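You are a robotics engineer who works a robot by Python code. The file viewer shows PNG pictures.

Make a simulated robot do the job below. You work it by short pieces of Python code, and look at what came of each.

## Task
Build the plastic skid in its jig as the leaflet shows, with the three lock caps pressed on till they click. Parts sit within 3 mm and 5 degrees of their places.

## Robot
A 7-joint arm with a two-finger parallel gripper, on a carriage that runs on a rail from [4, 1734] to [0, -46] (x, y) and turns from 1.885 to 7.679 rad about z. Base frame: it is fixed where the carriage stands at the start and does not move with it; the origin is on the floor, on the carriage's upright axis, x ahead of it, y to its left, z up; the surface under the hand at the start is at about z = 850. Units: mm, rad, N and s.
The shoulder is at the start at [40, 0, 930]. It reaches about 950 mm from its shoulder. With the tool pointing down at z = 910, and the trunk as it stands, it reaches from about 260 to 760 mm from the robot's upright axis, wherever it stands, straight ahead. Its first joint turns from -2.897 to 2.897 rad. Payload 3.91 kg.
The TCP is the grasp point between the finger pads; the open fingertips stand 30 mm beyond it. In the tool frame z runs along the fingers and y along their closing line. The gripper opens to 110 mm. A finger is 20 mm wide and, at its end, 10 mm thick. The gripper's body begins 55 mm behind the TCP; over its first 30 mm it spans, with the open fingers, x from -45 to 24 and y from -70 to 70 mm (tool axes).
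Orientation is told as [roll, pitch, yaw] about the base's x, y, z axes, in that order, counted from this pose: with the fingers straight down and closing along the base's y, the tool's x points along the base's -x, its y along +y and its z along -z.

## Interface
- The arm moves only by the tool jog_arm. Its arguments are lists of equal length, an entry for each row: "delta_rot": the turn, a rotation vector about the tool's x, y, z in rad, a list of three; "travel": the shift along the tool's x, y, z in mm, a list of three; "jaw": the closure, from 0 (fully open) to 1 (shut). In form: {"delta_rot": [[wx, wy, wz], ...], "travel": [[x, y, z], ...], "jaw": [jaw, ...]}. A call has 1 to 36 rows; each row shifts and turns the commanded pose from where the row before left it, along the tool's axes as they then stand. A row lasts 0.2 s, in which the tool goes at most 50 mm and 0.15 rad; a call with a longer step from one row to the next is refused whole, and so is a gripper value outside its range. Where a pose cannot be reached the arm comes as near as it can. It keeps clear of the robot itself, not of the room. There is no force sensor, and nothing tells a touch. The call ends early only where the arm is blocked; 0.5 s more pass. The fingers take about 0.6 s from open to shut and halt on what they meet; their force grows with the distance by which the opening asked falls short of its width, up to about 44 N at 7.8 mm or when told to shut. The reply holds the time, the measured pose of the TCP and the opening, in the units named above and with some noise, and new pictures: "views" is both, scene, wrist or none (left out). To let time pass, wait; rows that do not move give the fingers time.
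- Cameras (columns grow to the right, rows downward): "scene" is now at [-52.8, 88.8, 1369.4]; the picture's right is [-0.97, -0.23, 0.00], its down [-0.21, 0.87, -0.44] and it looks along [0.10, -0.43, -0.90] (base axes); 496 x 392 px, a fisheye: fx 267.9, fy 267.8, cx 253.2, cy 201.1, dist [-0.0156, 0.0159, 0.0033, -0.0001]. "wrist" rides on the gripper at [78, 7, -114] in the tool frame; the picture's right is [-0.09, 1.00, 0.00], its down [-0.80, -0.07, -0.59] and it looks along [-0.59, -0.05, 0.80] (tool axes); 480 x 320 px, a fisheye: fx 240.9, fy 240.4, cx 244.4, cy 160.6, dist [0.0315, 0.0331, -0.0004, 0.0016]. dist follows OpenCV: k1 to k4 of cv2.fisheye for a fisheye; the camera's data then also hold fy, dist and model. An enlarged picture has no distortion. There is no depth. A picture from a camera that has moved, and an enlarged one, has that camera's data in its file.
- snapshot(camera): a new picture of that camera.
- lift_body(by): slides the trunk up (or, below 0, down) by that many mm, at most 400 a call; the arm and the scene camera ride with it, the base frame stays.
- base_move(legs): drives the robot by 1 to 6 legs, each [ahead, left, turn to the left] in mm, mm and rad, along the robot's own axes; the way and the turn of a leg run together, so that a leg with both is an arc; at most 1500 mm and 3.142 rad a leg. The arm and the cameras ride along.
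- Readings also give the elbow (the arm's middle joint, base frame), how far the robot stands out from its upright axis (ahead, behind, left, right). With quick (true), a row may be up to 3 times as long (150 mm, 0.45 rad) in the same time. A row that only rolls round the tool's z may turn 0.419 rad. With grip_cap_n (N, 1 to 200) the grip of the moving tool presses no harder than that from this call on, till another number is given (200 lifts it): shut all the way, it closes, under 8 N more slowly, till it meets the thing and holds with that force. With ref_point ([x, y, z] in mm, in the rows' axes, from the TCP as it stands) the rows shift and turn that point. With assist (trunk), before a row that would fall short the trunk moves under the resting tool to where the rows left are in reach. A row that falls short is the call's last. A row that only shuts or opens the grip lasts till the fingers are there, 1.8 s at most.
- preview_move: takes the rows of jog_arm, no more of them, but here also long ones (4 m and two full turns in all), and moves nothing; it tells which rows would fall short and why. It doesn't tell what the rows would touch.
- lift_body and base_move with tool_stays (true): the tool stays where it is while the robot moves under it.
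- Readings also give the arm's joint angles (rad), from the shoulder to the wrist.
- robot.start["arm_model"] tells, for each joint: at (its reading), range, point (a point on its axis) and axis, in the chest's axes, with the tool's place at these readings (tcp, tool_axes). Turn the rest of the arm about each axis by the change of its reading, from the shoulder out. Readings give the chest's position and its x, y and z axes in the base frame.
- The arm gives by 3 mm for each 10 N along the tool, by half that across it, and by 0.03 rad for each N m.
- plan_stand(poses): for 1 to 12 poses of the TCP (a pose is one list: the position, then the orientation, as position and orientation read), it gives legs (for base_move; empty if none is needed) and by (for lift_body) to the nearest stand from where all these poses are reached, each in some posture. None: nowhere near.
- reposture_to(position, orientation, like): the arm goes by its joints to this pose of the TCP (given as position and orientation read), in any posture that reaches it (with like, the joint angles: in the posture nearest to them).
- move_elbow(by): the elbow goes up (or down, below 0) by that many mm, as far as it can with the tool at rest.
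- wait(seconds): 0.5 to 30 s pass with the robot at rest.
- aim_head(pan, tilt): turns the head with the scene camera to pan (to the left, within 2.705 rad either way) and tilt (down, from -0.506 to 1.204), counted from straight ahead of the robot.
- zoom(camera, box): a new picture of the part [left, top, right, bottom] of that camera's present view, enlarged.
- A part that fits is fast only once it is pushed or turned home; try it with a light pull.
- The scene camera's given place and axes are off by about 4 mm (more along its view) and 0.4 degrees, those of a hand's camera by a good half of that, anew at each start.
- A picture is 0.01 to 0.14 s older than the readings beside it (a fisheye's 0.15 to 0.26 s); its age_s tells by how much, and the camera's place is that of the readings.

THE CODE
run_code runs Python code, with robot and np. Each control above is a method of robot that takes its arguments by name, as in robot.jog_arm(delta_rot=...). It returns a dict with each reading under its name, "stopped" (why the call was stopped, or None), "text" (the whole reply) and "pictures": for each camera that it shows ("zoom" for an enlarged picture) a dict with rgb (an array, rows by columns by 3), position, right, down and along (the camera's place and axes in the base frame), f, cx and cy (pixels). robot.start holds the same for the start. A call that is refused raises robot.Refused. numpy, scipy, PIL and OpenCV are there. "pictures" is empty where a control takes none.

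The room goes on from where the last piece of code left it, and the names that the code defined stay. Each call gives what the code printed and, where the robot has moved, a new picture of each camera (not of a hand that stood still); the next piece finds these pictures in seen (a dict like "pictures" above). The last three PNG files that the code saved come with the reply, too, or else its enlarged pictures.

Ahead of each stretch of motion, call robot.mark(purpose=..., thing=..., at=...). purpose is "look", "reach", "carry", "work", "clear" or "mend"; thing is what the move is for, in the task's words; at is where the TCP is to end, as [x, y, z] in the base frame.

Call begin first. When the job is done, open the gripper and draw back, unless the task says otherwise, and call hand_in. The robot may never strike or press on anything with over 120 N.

Request:
begin()

```text
The code runs in /workdir/runs/start0.
clock: 0.0
position: [403.2, -282.3, 1146.6]
orientation: [-0.001, -0.001, -0.001]
gripper_width: 109.9
joint angles: [0.564, 0.171, -0.115, 1.36, 0.019, 1.613, -0.677]
elbow: [122.0, -60.7, 1297.6]
trunk travel left (down, up): [-375.0, 215.0]
robot x, y, heading: [2.2, -0.9, 0.0]
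stands out: [458.0, 209.0, 1944.0, 352.0]
chest position: [1.1, -0.7, 930.1]
chest axes: [[1.0, 0.0, 0.0], [0.0, 1.0, 0.0], [0.0, 0.0, 1.0]]
head pan, tilt: [-1.335, 1.11]
at 0 s; pictures: scene, wrist
```

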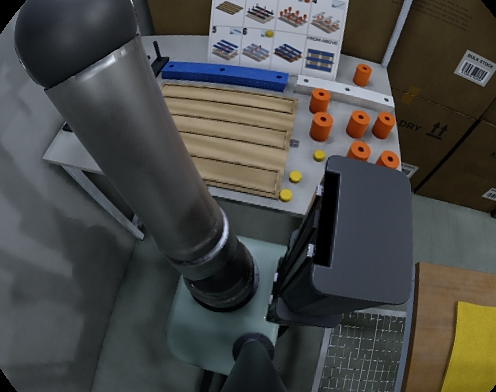

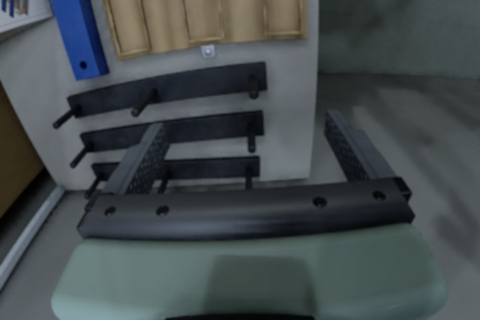

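```python
print({k:(v if k!='pictures' else None) for k,v in robot.start.items()})
for k,v in robot.start['pictures'].items():
    print(k,{a:b for a,b in v.items() if a!='rgb'})
r=robot.zoom(camera='scene',box=[200,0,360,90])
print(r['text'])
r=robot.zoom(camera='scene',box=[250,40,420,210])
r=robot.zoom(camera='scene',box=[120,20,320,220])
```

```text
{'stopped': None, 'text': 'clock: 0.0\nposition: [403.2, -282.3, 1146.6]\norientation: [-0.001, -0.001, -0.001]\ngripper_width: 109.9\njoint angles: [0.564, 0.171, -0.115, 1.36, 0.019, 1.613, -0.677]\nelbow: [122.0, -60.7, 1297.6]\ntrunk travel left (down, up): [-375.0, 215.0]\nrobot x, y, heading: [2.2, -0.9, 0.0]\nstands out: [458.0, 209.0, 1944.0, 352.0]\nchest position: [1.1, -0.7, 930.1]\nchest axes: [[1.0, 0.0, 0.0], [0.0, 1.0, 0.0], [0.0, 0.0, 1.0]]\nhead pan, tilt: [-1.335, 1.11]', 'clock': 0.0, 'position': [403.2, -282.3, 1146.6], 'orientation': [-0.001, -0.001, -0.001], 'gripper_width': 109.9, 'joint angles': [0.564, 0.171, -0.115, 1.36, 0.019, 1.613, -0.677], 'elbow': [122.0, -60.7, 1297.6], 'trunk travel left (down, up)': [-375.0, 215.0], 'robot x, y, heading': [2.2, -0.9, 0.0], 'stands out': [458.0, 209.0, 1944.0, 352.0], 'chest position': [1.1, -0.7, 930.1], 'chest axes': [[1.0, 0.0, 0.0], [0.0, 1.0, 0.0], [0.0, 0.0, 1.0]], 'head pan, tilt': [-1.335, 1.11], 'pictures': None, 'arm_model': {'at': [0.56444, 0.17069, -0.11432, 1.35926, 0.01937, 1.61268, -0.67632], 'range': [[-2.86234, 2.86234], [-1.46608, 2.05949], [-2.56563, 2.56563], [0.03491, 2.56563], [-2.86234, 2.86234], [-2.00713, 2.00713], [-3.00197, 3.00197]], 'point': [[40.0, 0.0, -160.0], [40.0, 0.0, 0.0], [56.4, -10.4, 112.3], [123.5, -58.0, 368.1], [212.5, -128.5, 410.7], [403.2, -281.6, 420.9], [403.2, -281.6, 350.9]], 'axis': [[0.0, 0.0, -1.0], [0.535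, 0.8449, 0.0], [0.1435, -0.0909, 0.9855], [0.6265, 0.7791, -0.0194], [0.7791, -0.6255, 0.0418], [0.626, 0.7798, 0.0], [0.0, 0.0, -1.0]], 'slides': [False, False, False, False, False, False, False], 'tcp': [403.2, -281.6, 215.9], 'tool_axes': [[-1.0, 0.0, 0.0], [0.0, 1.0, 0.0], [0.0, 0.0, -1.0]]}}
scene {'position': array([ -52.8,   88.8, 1369.4]), 'right': array([-0.9725, -0.2329,  0.    ]), 'down': array([-0.2086,  0.8712, -0.4444]), 'along': array([ 0.1035, -0.4322, -0.8958]), 'f': 267.9, 'cx': 253.2, 'cy': 201.1, 'fy': 267.8, 'dist': array([-0.0156,  0.0159,  0.0033, -0.0001]), 'model': 'fisheye', 'age_s': 0.248}
wrist {'position': array([ 325. , -275.9, 1260.2]), 'right': array([ 0.0874,  0.9962, -0.001 ]), 'down': array([ 0.8008, -0.0696,  0.595 ]), 'along': array([ 0.5926, -0.0528, -0.8038]), 'f': 240.9, 'cx': 244.4, 'cy': 160.6, 'fy': 240.4, 'dist': array([ 0.0315,  0.0331, -0.0004,  0.0016]), 'model': 'fisheye', 'age_s': 0.204}
2.35 times; it has an f, cx and cy of its own
at 0 s; pictures: 002_zoom.png, 003_zoom.png, 004_zoom.png
```

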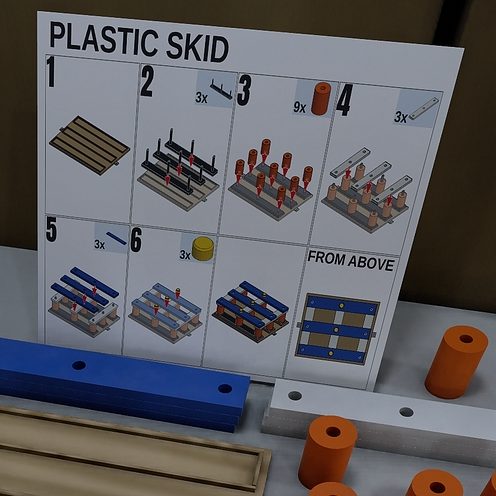

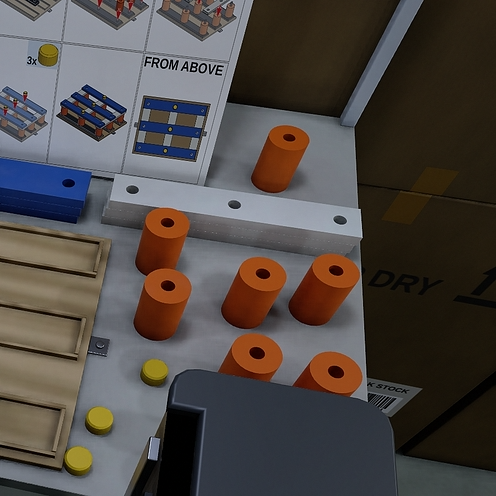

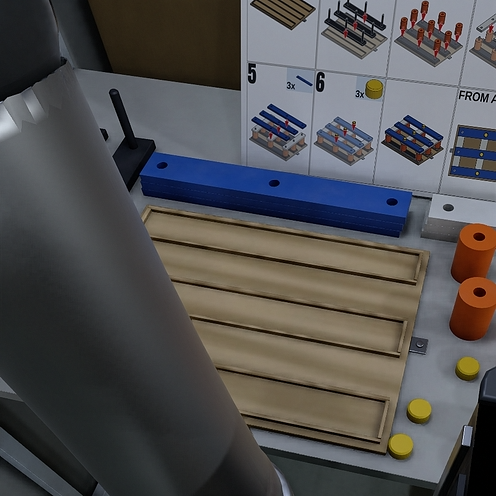

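```python
from PIL import Image
import cv2
def zsave(cam,box,name,scale=2):
    r=robot.zoom(camera=cam,box=box)
    p=r['pictures']['zoom']
    im=Image.fromarray(p['rgb']); 
    im=im.resize((im.width*scale,im.height*scale),Image.BICUBIC); im.save(name)
    return p
z1=zsave('scene',[208,-5+5,290,60],'a.png')
z2=zsave('scene',[270,0,352,62],'b.png')
z3=zsave('scene',[205,25,275,85],'c.png')
print(z1['rgb'].shape,{a:b for a,b in z1.items() if a!='rgb'})
```

```text
(496, 496, 3) {'position': array([ -52.8,   88.8, 1369.4]), 'right': array([-0.9725, -0.2329,  0.    ]), 'down': array([-0.2086,  0.8712, -0.4444]), 'along': array([ 0.1035, -0.4322, -0.8958]), 'f': 1283.7, 'cx': 273.8, 'cy': 1232.0, 'age_s': 0.248}
at 0 s; pictures: a.png, b.png, c.png
```

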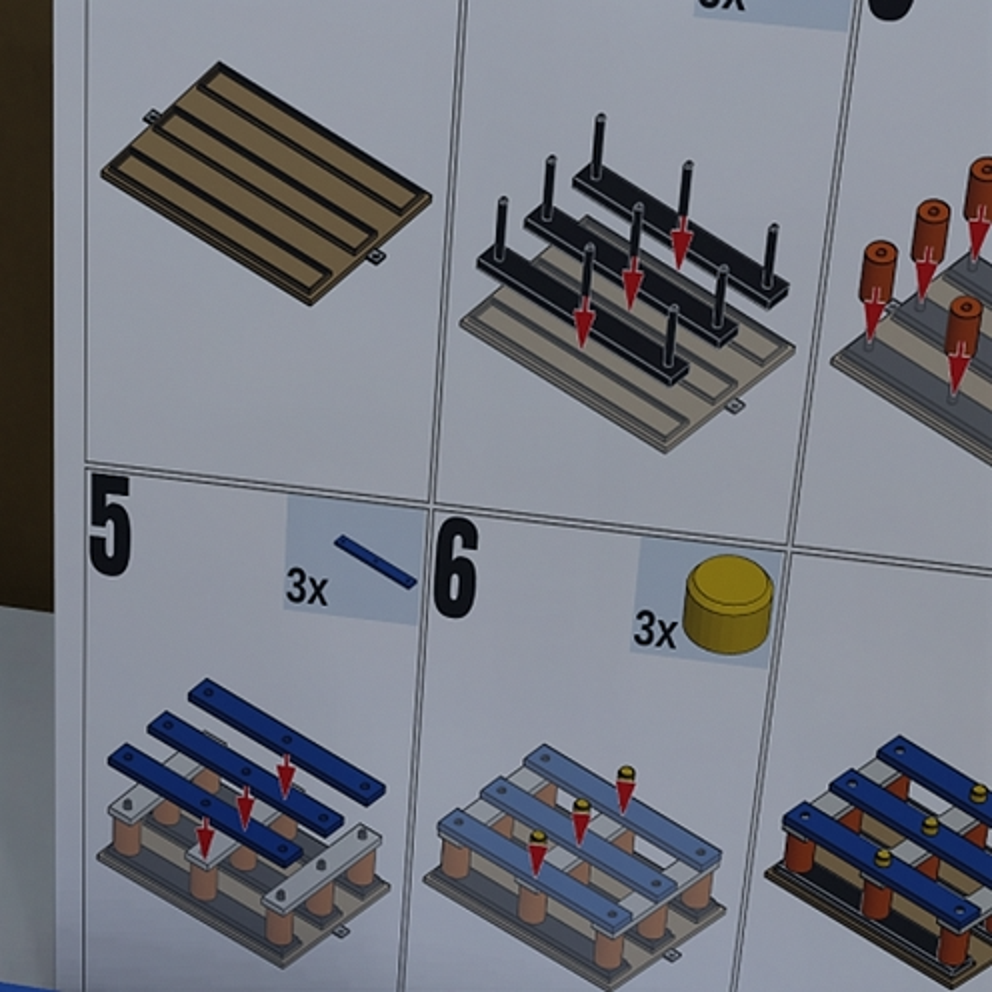

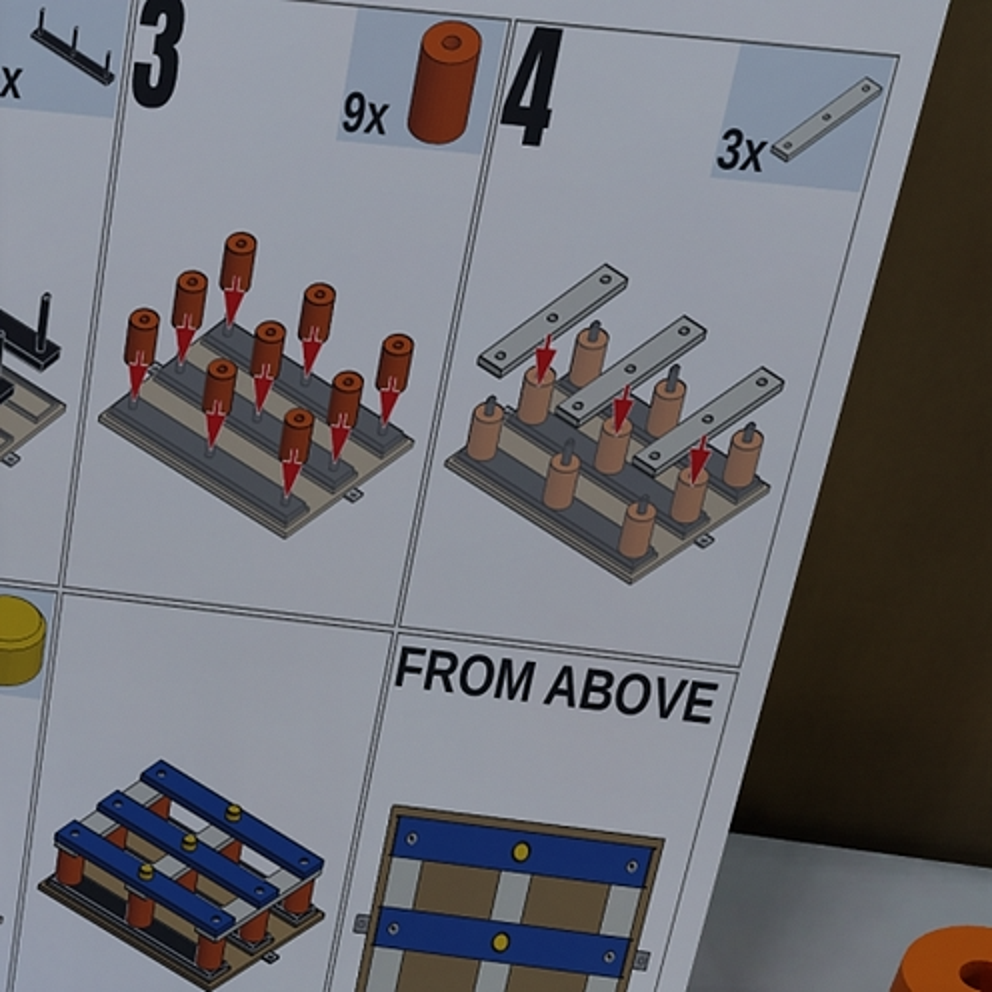

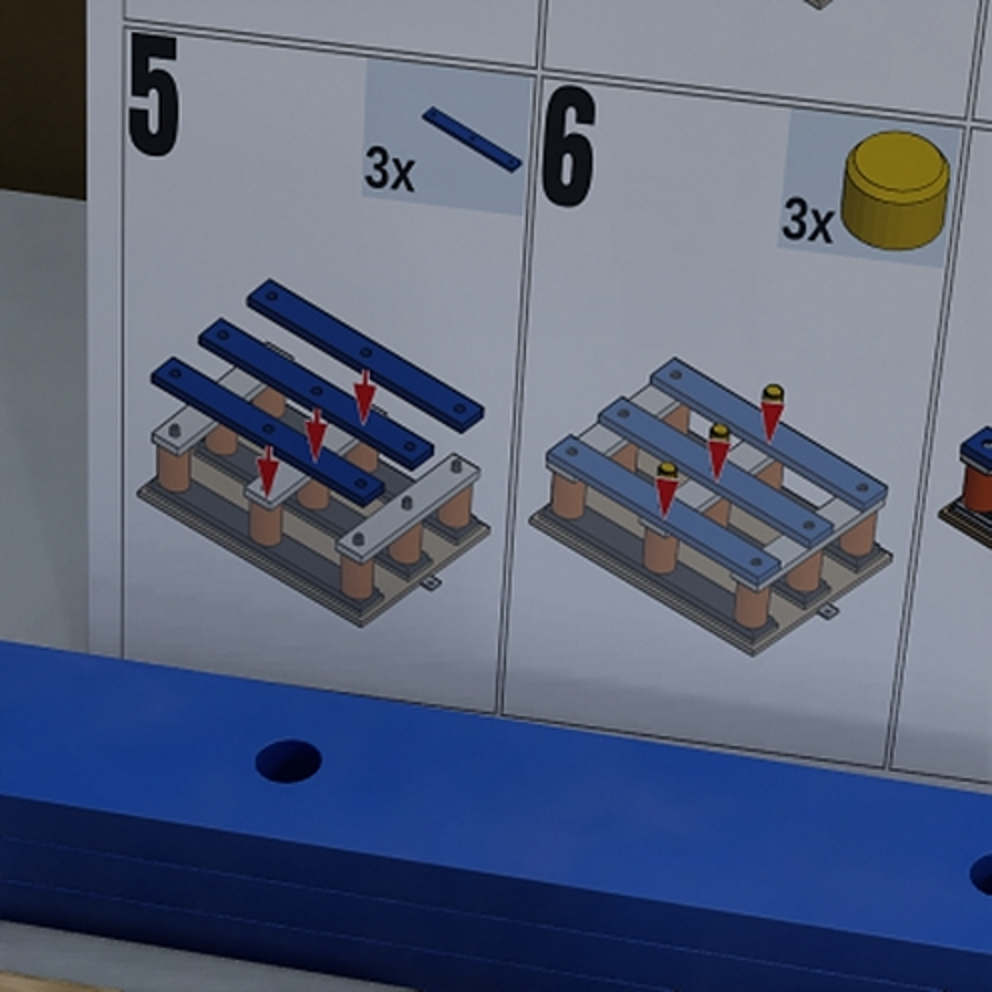

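```python
from scipy.spatial.transform import Rotation as Rot
from scipy.optimize import least_squares
np.set_printoptions(precision=2,suppress=True,linewidth=150)
def camR(p):
    M=np.array([p['right'],p['down'],p['along']],float).T
    U,_,Vt=np.linalg.svd(M); return U@Vt
def ray(p,u,v):
    x=(u-p['cx'])/p['f']; y=(v-p['cy'])/p.get('fy',p['f'])
    if p.get('model')=='fisheye':
        k=p['dist']; td=np.hypot(x,y); t=td
        for _ in range(20):
            t=t-(t*(1+k[0]*t**2+k[1]*t**4+k[2]*t**6+k[3]*t**8)-td)/(1+3*k[0]*t**2+5*k[1]*t**4+7*k[2]*t**6+9*k[3]*t**8)
        d=np.array([np.sin(t)*x/max(td,1e-9),np.sin(t)*y/max(td,1e-9),np.cos(t)])
    else:
        d=np.array([x,y,1.]); d/=np.linalg.norm(d)
    return camR(p)@d
def proj(p,P):
    P=np.atleast_2d(np.array(P,float))
    c=(P-np.array(p['position']))@camR(p)
    if p.get('model')=='fisheye':
        k=p['dist']; r=np.hypot(c[:,0],c[:,1]); t=np.arctan2(r,c[:,2])
        td=t*(1+k[0]*t**2+k[1]*t**4+k[2]*t**6+k[3]*t**8)
        x=td*c[:,0]/np.maximum(r,1e-9); y=td*c[:,1]/np.maximum(r,1e-9)
    else:
        x=c[:,0]/c[:,2]; y=c[:,1]/c[:,2]
    return np.stack([p['cx']+p['f']*x,p['cy']+p.get('fy',p['f'])*y],1)
def onz(p,u,v,z):
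    d=ray(p,u,v); o=np.array(p['position']); return o+d*(z-o[2])/d[2]
def tri(obs):
    A=np.zeros((3,3)); b=np.zeros(3)
    for p,u,v in obs:
        d=ray(p,u,v); M=np.eye(3)-np.outer(d,d); A+=M; b+=M@np.array(p['position'])
    X=np.linalg.solve(A,b)
    return X,[np.linalg.norm(np.cross(ray(p,u,v),X-np.array(p['position']))) for p,u,v in obs]
S0=robot.start['pictures']['scene']; W0=robot.start['pictures']['wrist']
def ortho(p,z,xr,yr,s=1.5):
    # top view as seen from robot: image right = -x, image down = +y
    xs=np.arange(xr[1],xr[0],-1/s); ys=np.arange(yr[0],yr[1],1/s)
    X,Y=np.meshgrid(xs,ys); uv=proj(p,np.stack([X.ravel(),Y.ravel(),np.full(X.size,z)],1))
    return cv2.remap(p['rgb'],uv[:,0].reshape(X.shape).astype('f'),uv[:,1].reshape(X.shape).astype('f'),cv2.INTER_CUBIC)
for n,(u,v) in dict(jig_far_r=(297,98),jig_near_r=(280,198),cap1=(286,196),cap2=(295,177),cap3=(319,156),tableL=(43,157),tableFR=(385,60),leafL=(207,62),leafR=(337,81)).items():
    print(n,onz(S0,u,v,850))
for n,(u,v) in dict(jigc=(303,38),tab=(208,50),r1=(266,63),r1b=(68,98),r2=(263,111),r3=(258,157),tc=(311,178),tc2=(62,187)).items():
    print(n,onz(W0,u,v,850))
w1=zsave('wrist',[40,0,200,160],'a.png')
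w2=zsave('wrist',[160,0,320,160],'b.png')
w3=zsave('wrist',[40,40,290,210],'c.png')
```

```text
jig_far_r [ -38.48 -515.44  850.  ]
jig_near_r [ -47.96 -182.78  850.  ]
cap1 [ -59.95 -190.73  850.  ]
cap2 [ -71.62 -244.11  850.  ]
cap3 [-120.54 -318.96  850.  ]
tableL [ 683.32 -158.47  850.  ]
tableFR [-349.47 -878.91  850.  ]
leafL [ 282.81 -638.55  850.  ]
leafR [-154.59 -644.47  850.  ]
jigc [ 384.49 -184.44  850.  ]
tab [ 393.16 -343.22  850.  ]
r1 [ 425.01 -248.31  850.  ]
r1b [ 433.67 -654.68  850.  ]
r2 [ 515.77 -258.3   850.  ]
r3 [ 620.52 -273.61  850.  ]
tc [ 690.32 -154.79  850.  ]
tc2 [ 675.53 -825.51  850.  ]
at 0 s; pictures: a.png, b.png, c.png
```

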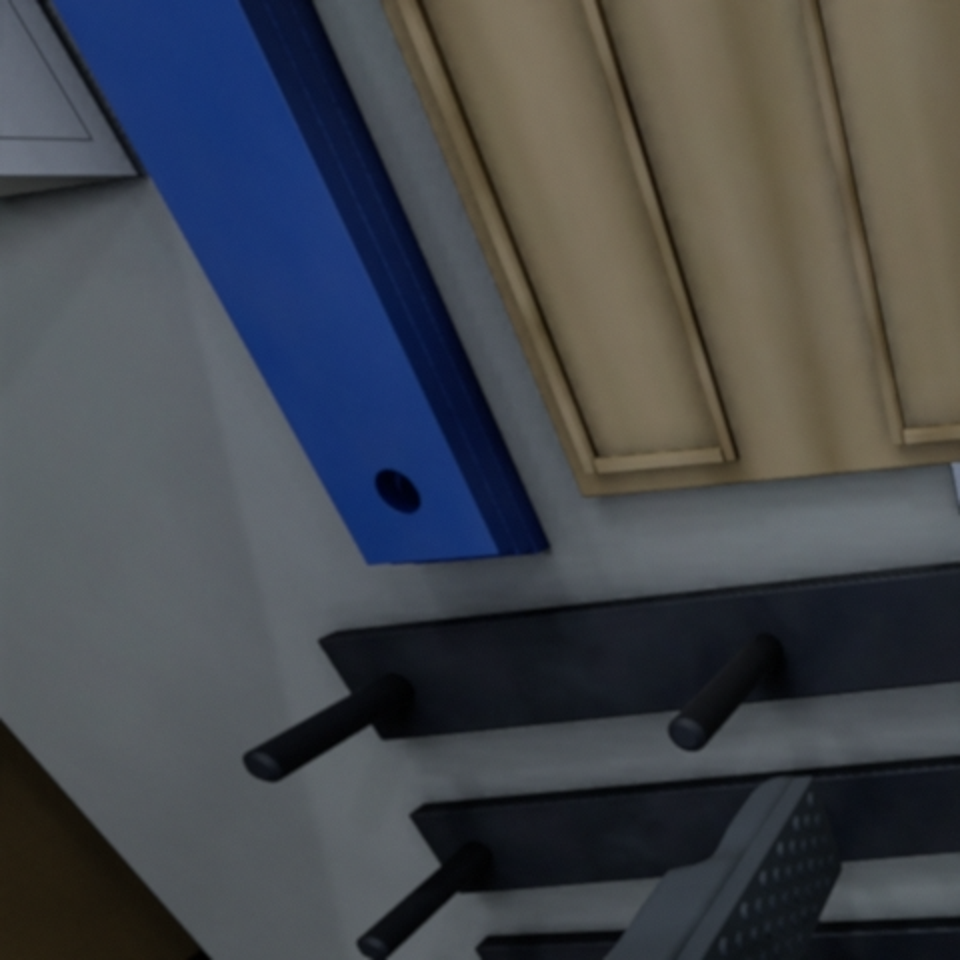

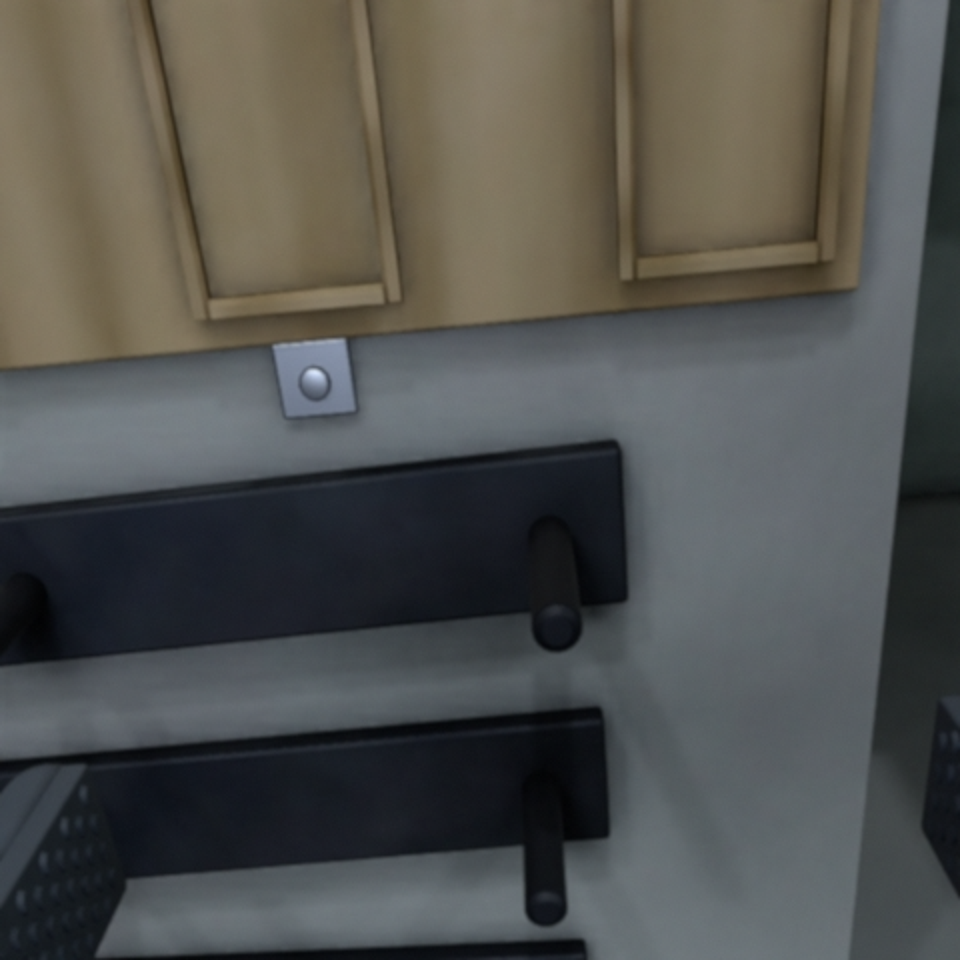

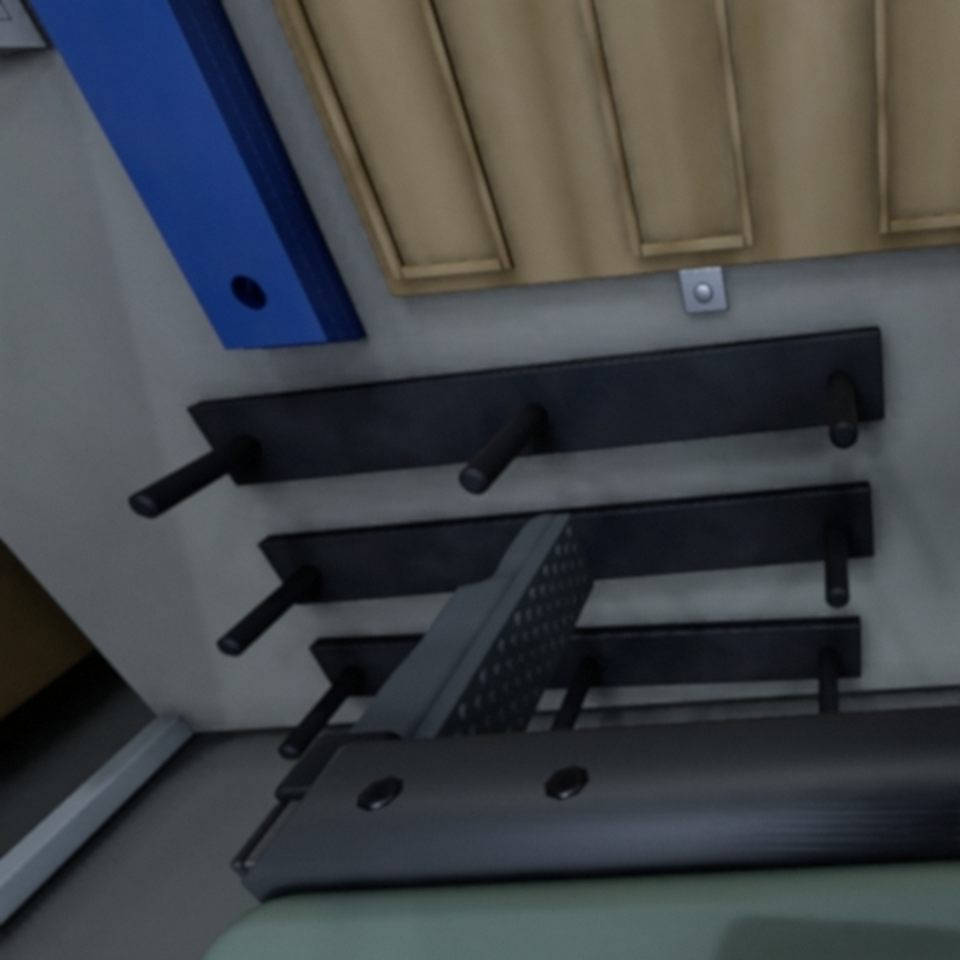

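```python
def meta(p): return {a:b for a,b in p.items() if a!='rgb'}
s1=zsave('scene',[130,25,210,105],'a.png')
s2=zsave('scene',[255,130,335,210],'b.png')
s3=zsave('scene',[265,60,345,140],'c.png')
for p in (s1,s2,s3,w1,w2,w3): print(p['rgb'].shape,p['f'],p['cx'],p['cy'],p['along'],p['position'])
```

```text
(496, 496, 3) 1051.1 650.4 894.3 [ 0.1  -0.43 -0.9 ] [ -52.8   88.8 1369.4]
(496, 496, 3) 1563.1 -10.8 441.0 [ 0.1  -0.43 -0.9 ] [ -52.8   88.8 1369.4]
(496, 496, 3) 1306.5 -41.6 799.3 [ 0.1  -0.43 -0.9 ] [ -52.8   88.8 1369.4]
(480, 480, 3) 449.8 563.6 462.4 [ 0.59 -0.05 -0.8 ] [ 325.  -275.9 1260.2]
(480, 480, 3) 601.8 253.9 481.3 [ 0.59 -0.05 -0.8 ] [ 325.  -275.9 1260.2]
(480, 480, 3) 349.3 407.6 314.5 [ 0.59 -0.05 -0.8 ] [ 325.  -275.9 1260.2]
at 0 s; pictures: a.png, b.png, c.png
```

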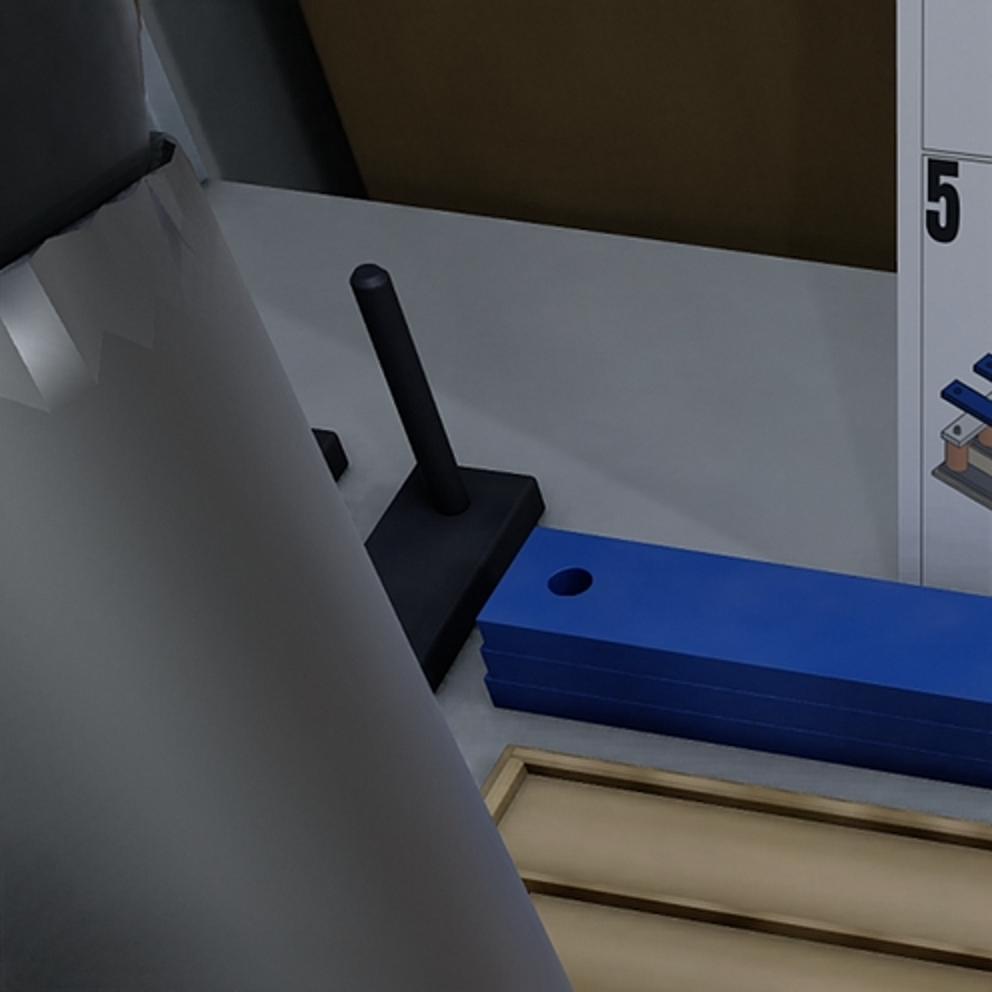

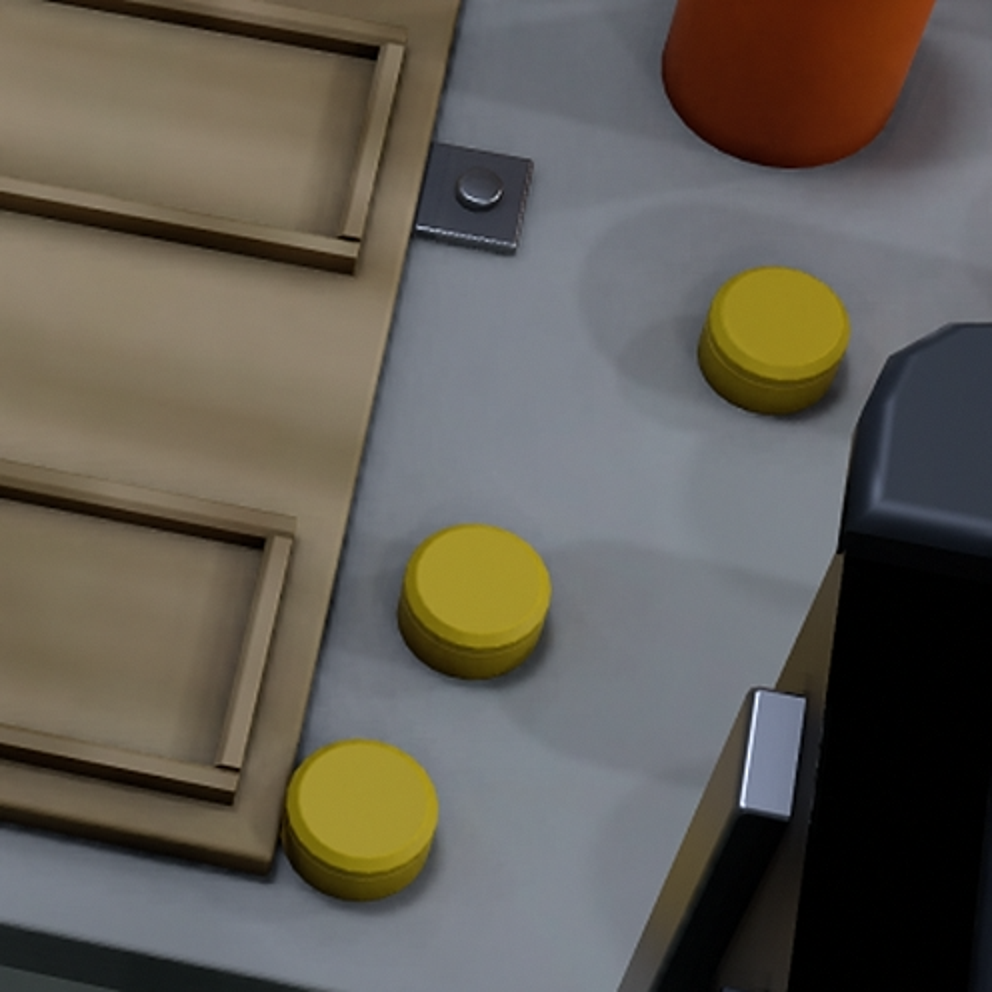

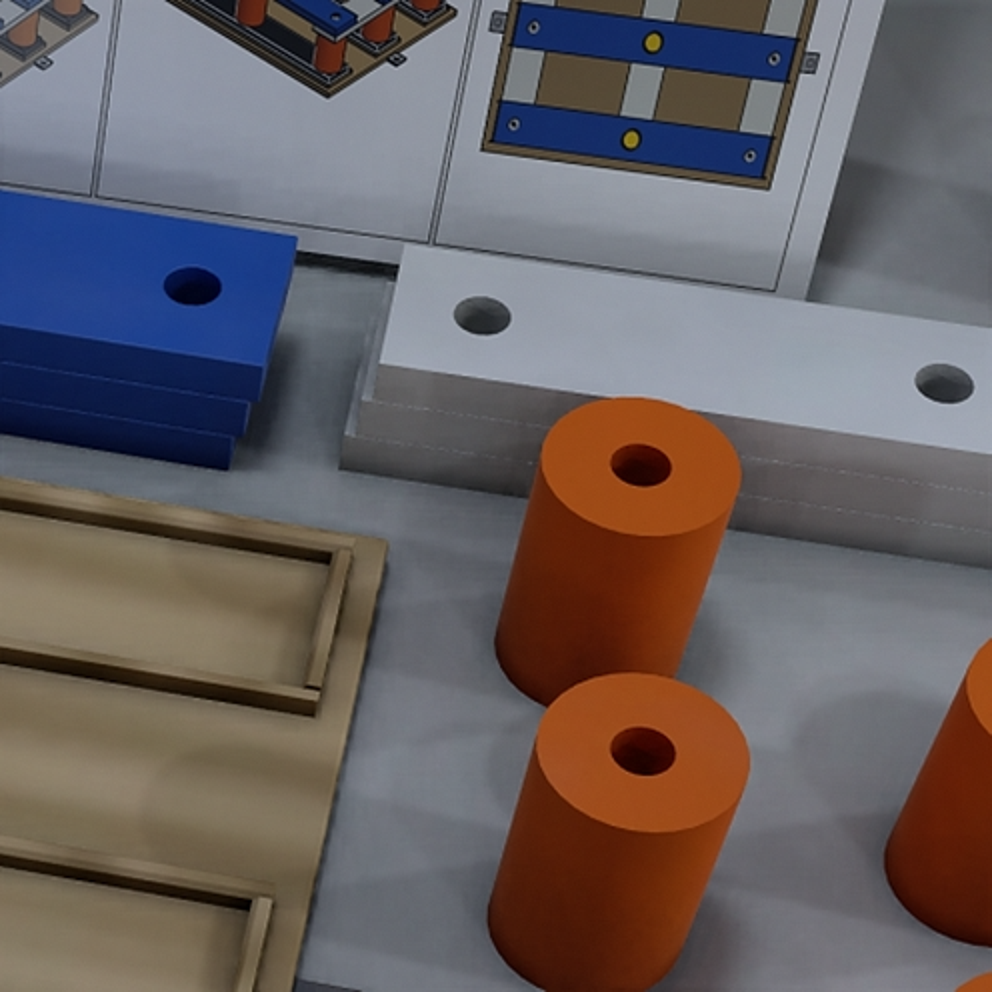

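```python
def D(p,U,V,s=2): return (p,(U+.5)/s-.5,(V+.5)/s-.5)
for n,a,b in [('bluehole',(570,581),(397,490)),('pin tip',(368,272),(259,762)),('jig corner',(509,744),(583,495)),('blue bot',(495,706),(550,548)),('blue top',(477,620),(499,554)),('run bot',(545,508),(335,631)),('run top',(533,476),(319,640)),('rim',(527,764),(595,459))]:
    print(n,tri([D(s1,*a),D(w1,*b)]))
def Z(p,U,V,z): return onz(*D(p,U,V),z)
print('pins')
for n,uv in [('1f',(140,502)),('1m',(472,479)),('1n',(843,433)),('2f',(229,646)),('2n',(837,597)),('3f',(289,751))]:
    print(n,Z(w3,*uv,956))
print('caps',[Z(s2,*uv,866) for uv in [(362,800),(477,580),(779,318)]])
print(Z(s2,286,805,864),Z(s2,438,815,864))
print('spacer',Z(s3,641,465,920),Z(s3,643,751,920),Z(s3,537,745,920),Z(s3,750,760,920),Z(s3,611,751,920),Z(s3,675,751,920),Z(s3,488,915,850))
```

```text
bluehole (array([ 372.2 , -558.9 ,  884.55]), [np.float64(2.099683853171426), np.float64(2.0996838531714013)])
pin tip (array([ 449.92, -616.22,  948.19]), [np.float64(2.318036349155513), np.float64(2.3180363491557237)])
jig corner (array([ 384.45, -506.54,  854.4 ]), [np.float64(1.8077236232716223), np.float64(1.807723623271738)])
blue bot (array([ 405.04, -535.02,  845.93]), [np.float64(2.038928687848071), np.float64(2.0389286878481787)])
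blue top (array([ 398.5 , -533.99,  881.74]), [np.float64(1.8853670204824522), np.float64(1.885367020482608)])
run bot (array([ 430.61, -647.28,  848.83]), [np.float64(2.608789264129451), np.float64(2.608789264129702)])
run top (array([ 430.06, -644.68,  862.74]), [np.float64(2.138593855410549), np.float64(2.1385938554105546)])
rim (array([ 371.44, -494.29,  857.45]), [np.float64(1.5348732882738003), np.float64(1.5348732882739102)])
pins
1f [ 445.81 -610.89  956.  ]
1m [ 448.16 -448.31  956.  ]
1n [ 441.14 -274.11  956.  ]
2f [ 532.51 -619.51  956.  ]
2n [ 529.15 -282.92  956.  ]
3f [ 614.61 -630.73  956.  ]
caps [array([ -58.59, -186.63,  866.  ]), array([ -71.25, -237.98,  866.  ]), array([-119.29, -311.85,  866.  ])]
[ -45.29 -183.47  864.  ] [ -72.65 -187.9   864.  ]
spacer [-100.94 -470.48  920.  ] [-111.92 -377.37  920.  ] [ -88.1  -373.55  920.  ] [-136.   -380.33  920.  ] [-104.8  -375.67  920.  ] [-119.04 -379.08  920.  ] [ -88.97 -385.07  850.  ]
at 0 s; pictures: none, as the robot has not moved
```

```python
for i in range(3):
    r=robot.snapshot(camera='wrist'); print(list(r.keys()), r['text'][:200]); print(r['pictures']['wrist']['position'],np.round(r['pictures']['wrist']['along']*1000,1))
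def PS(poses):
    try:
        r=robot.plan_stand(poses=poses); print(r['text'])
    except Exception as e: print('ERR',e)
h=np.pi/2
PS([[450,-450,940,0,0,0],[535,-455,940,0,0,0],[620,-465,940,0,0,0],[170,-225,950,0,0,-h],[170,-470,950,0,0,-h]])
PS([[450,-450,940,0,0,0],[535,-455,940,0,0,0],[620,-465,940,0,0,0],[170,-225,950,0,0,-h],[170,-470,950,0,0,-h],[-5,-225,920,0,0,-h],[-58,-186,880,0,0,-h]])
PS([[-5,-225,920,0,0,-h],[-58,-186,880,0,0,-h],[345,-470,920,0,0,-h],[-270,-680,900,0,0,-h]])
import time
```

```text
['stopped', 'text', 'taken', 'pictures'] taken
[ 325.  -275.9 1260.2] [ 592.6  -52.8 -803.8]
['stopped', 'text', 'taken', 'pictures'] taken
[ 325.  -275.9 1260.2] [ 592.6  -52.8 -803.8]
['stopped', 'text', 'taken', 'pictures'] taken
[ 325.  -275.9 1260.2] [ 592.6  -52.8 -803.8]
legs: None
by: None
legs: None
by: None
legs: None
by: None
at 0 s; pictures: scene, wrist
```

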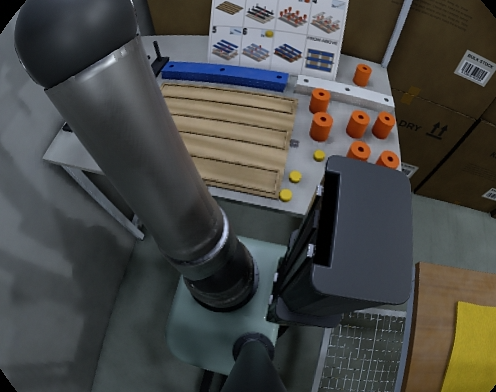

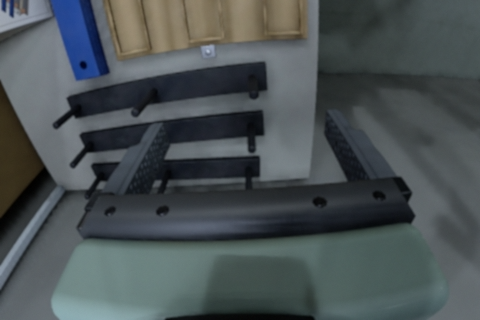

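```python
for P in [[450,-450,940,0,0,0],[535,-455,940,0,0,0],[620,-465,940,0,0,0],[170,-225,950,0,0,-h],[170,-470,950,0,0,-h],[-5,-225,920,0,0,-h],[-58,-186,880,0,0,-h],[345,-470,920,0,0,-h],[-270,-680,900,0,0,-h]]:
    r=robot.plan_stand(poses=[P]); print(P,r['text'].replace('\n',' '))
AM=robot.start['arm_model']
q0=np.array(AM['at']); PT=np.array(AM['point']); AX=np.array(AM['axis']); AX/=np.linalg.norm(AX,axis=1)[:,None]; RG=np.array(AM['range'])
def fk(q):
    R=np.eye(3); t=np.zeros(3); pts=[]
    for i in range(7):
        pts.append(R@PT[i]+t)
        Ri=Rot.from_rotvec(AX[i]*(q[i]-q0[i])).as_matrix()
        t=R@(PT[i]-Ri@PT[i])+t; R=R@Ri
    return R@np.array(AM['tcp'])+t, R@np.array(AM['tool_axes']).T, np.array(pts)
print(fk(np.zeros(7)))
print(fk(np.array([0,0,0,RG[3,0],0,0,0]))[2], fk(np.array([0,0,0,RG[3,1],0,0,0]))[2])
```

```text
[450, -450, 940, 0, 0, 0] legs: [[-0.1, -50.3, 0.0]] by: 200.0
[535, -455, 940, 0, 0, 0] legs: [[-0.1, -50.3, 0.0]] by: 200.0
[620, -465, 940, 0, 0, 0] legs: None by: None
[170, -225, 950, 0, 0, -1.5707963267948966] legs: [] by: 0.0
[170, -470, 950, 0, 0, -1.5707963267948966] legs: [] by: 0.0
[-5, -225, 920, 0, 0, -1.5707963267948966] legs: [] by: 0.0
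[-58, -186, 880, 0, 0, -1.5707963267948966] legs: [] by: -100.0
[345, -470, 920, 0, 0, -1.5707963267948966] legs: [] by: 0.0
[-270, -680, 900, 0, 0, -1.5707963267948966] legs: [[-0.1, -50.3, 0.0]] by: 200.0
(array([ 40.08,  -0.01, 944.99]), array([[ 1.,  0.,  0.],
       [-0.,  1.,  0.],
       [-0., -0.,  1.]]), array([[  40.  ,    0.  , -160.  ],
       [  40.  ,    0.  ,   -0.  ],
       [  40.06,   -0.01,  113.97],
       [  77.82,   -0.03,  380.  ],
       [  40.01,   -0.01,  495.23],
       [  40.07,   -0.02,  739.99],
       [  40.07,   -0.02,  809.99]]))
[[  40.      0.   -160.  ]
 [  40.      0.     -0.  ]
 [  40.06   -0.01  113.97]
 [  77.82   -0.03  380.  ]
 [  44.05   -0.01  496.48]
 [  52.66   -0.02  741.09]
 [  55.1    -0.02  811.05]] [[  40.      0.   -160.  ]
 [  40.      0.     -0.  ]
 [  40.06   -0.01  113.97]
 [  77.82   -0.03  380.  ]
 [ 172.29   -0.03  303.96]
 [ 305.54   -0.06   98.65]
 [ 343.67   -0.07   39.95]]
at 0 s; pictures: scene, wrist
```

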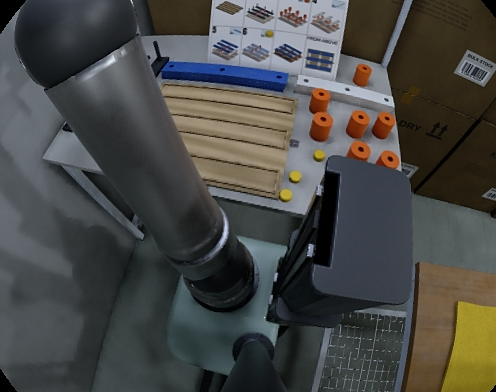

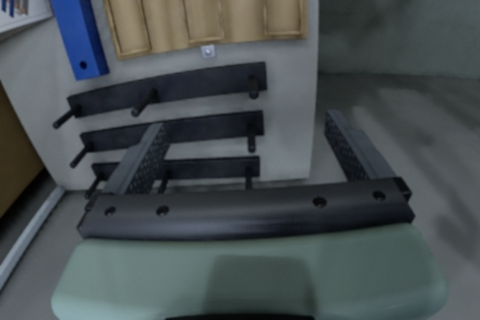

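```python
R0=np.diag([-1.,1,-1])
def RO(o): return Rot.from_euler('xyz',o).as_matrix()@R0
def OR(R): return Rot.from_matrix(R@R0).as_euler('xyz')
def RY(yaw,tilt=0.):
    # tilt>0: fingers lean away from the camera side (about the closing line)
    return Rot.from_euler('z',yaw).as_matrix()@Rot.from_euler('y',-tilt).as_matrix()@R0
class St: pass
C=St(); C.p=np.array(robot.start['position']); C.R=RO([0,0,0]); C.jaw=0.; C.last=robot.start
def rows_from(poses,p=None,R=None):
    p=C.p.copy() if p is None else np.array(p,float); R=C.R.copy() if R is None else R
    dr=[];tr=[];jw=[]
    for P,Q,j in poses:
        tr.append((R.T@(P-p)).tolist()); dr.append(Rot.from_matrix(R.T@Q).as_rotvec().tolist()); jw.append(float(np.clip(j,0,1)))
        p=P;R=Q
    return dict(delta_rot=dr,travel=tr,jaw=jw)
def prev(wps):
    try:
        r=robot.preview_move(**rows_from([(np.array(P,float),Q,C.jaw) for P,Q in wps])); return r['text']
    except Exception as e: return 'ERR '+str(e)
print(RY(0,0.3)[:,2])
for P,t in [([449,-452,935],0),([535,-458,935],0),([620,-465,935],0),([620,-465,935],0.25),([620,-465,935],0.35),([620,-465,935],0.45),([620,-465,1000],0.45)]:
    print(P,t,prev([([P[0]-50,P[1]+50,1080],RY(0,t)),(P,RY(0,t))]))
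for P,t in [([170,-225,945],0),([170,-347,945],0),([170,-470,945],0),([170,-470,945],0.4),([170,-225,945],0.4)]:
    print(P,t,prev([([P[0],P[1],1080],RY(-h,t)),(P,RY(-h,t))]))
```

```text
[ 0.3   0.   -0.96]
[449, -452, 935] 0 every row is in reach
[535, -458, 935] 0 every row is in reach
[620, -465, 935] 0 would fall short: row 1, 2 (row 1: the arm is stretched; short by 25.0 mm and 0.0 rad; the last pose is in reach with the trunk moved by 150.0 mm; with assist the robot looks for a place from which the rows are in reach)
[620, -465, 935] 0.25 every row is in reach
[620, -465, 935] 0.35 every row is in reach
[620, -465, 935] 0.45 every row is in reach
[620, -465, 1000] 0.45 every row is in reach
[170, -225, 945] 0 every row is in reach
[170, -347, 945] 0 every row is in reach
[170, -470, 945] 0 every row is in reach
[170, -470, 945] 0.4 every row is in reach
[170, -225, 945] 0.4 would fall short: row 2 (row 2: joint 4 at its end (1 is at the shoulder); short by 4.0 mm and 0.0 rad; the last pose is in reach with the trunk moved by -50.0 mm; with assist the robot looks for a place from which the rows are in reach)
at 0 s; pictures: scene, wrist
```

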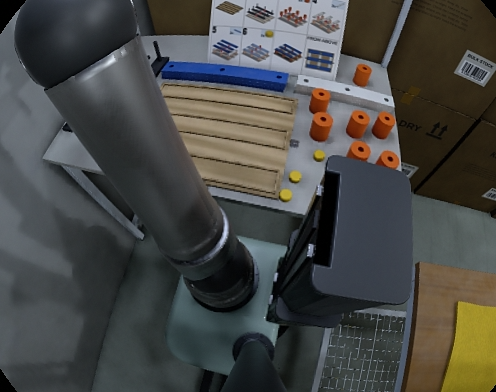

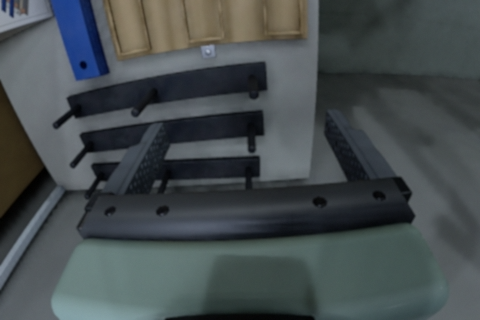

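```python
from scipy import ndimage as ndi
CAL={'wrist':np.zeros(6),'scene':np.zeros(6)}
def corr(p,d=None):
    q=dict(p); d=CAL[p['cam']] if d is None else d
    R=camR(p['raw']); 
    q['position']=np.array(p['raw']['position'])+R@d[:3]
    R2=R@Rot.from_rotvec(d[3:]*1e-3).as_matrix()
    q['right'],q['down'],q['along']=R2[:,0],R2[:,1],R2[:,2]
    return q
def tag(p,cam):
    p=dict(p); p['cam']=cam; p['raw']={k:np.array(p[k],float) for k in('position','right','down','along')}; return corr(p)
CUR={}
def snap(cam):
    CUR[cam]=tag(robot.snapshot(camera=cam)['pictures'][cam],cam); return CUR[cam]
def cap(cam,P,size=None):
    p=CUR[cam]; H,W=p['rgb'].shape[:2]
    size=size or W/6
    u,v=proj(corr(p),P)[0]
    u=np.clip(u,size/2,W-size/2); v=np.clip(v,size/2,H-size/2)
    r=robot.zoom(camera=cam,box=[int(round(u-size/2)),int(round(v-size/2)),int(round(u+size/2)),int(round(v+size/2))])
    return tag(r['pictures']['zoom'],cam)
def gam(im,g): return (255*(im/255.)**g).astype(np.uint8)
def sheet(ims,name,cols=3,g=1.0):
    ims=[(i['rgb'] if isinstance(i,dict) else i) for i in ims]
    Hh=max(i.shape[0] for i in ims); Ww=max(i.shape[1] for i in ims); rows=(len(ims)+cols-1)//cols
    S=np.zeros((rows*Hh,min(cols,len(ims))*Ww,3),np.uint8)
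    for k,i in enumerate(ims):
        S[(k//cols)*Hh:(k//cols)*Hh+i.shape[0],(k%cols)*Ww:(k%cols)*Ww+i.shape[1]]=gam(i,g)
    Image.fromarray(S).save(name)
snap('wrist');snap('scene')
t=time.time()
A0={n:cap('wrist',P) for n,P in dict(bh=[372,-559,885],p1f=[450,-616,920],p1m=[449,-452,920],p1n=[441,-274,920],tab=[393,-343,853],fL=[403,-337,1125],fR=[403,-227,1125],pk0=[372,-222,860],pk1=[372,-343,860],pk2=[372,-465,860],p2f=[535,-622,920],p2n=[529,-283,920]).items()}
print(time.time()-t)
sheet([A0[k] for k in ['bh','p1f','p1m','p1n','fL','fR']],'a.png',g=0.6)
sheet([A0[k] for k in ['tab','pk0','pk1','pk2','p2f','p2n']],'b.png',g=0.7)
```

```text
12.176920175552368
at 0 s; pictures: a.png, b.png
```

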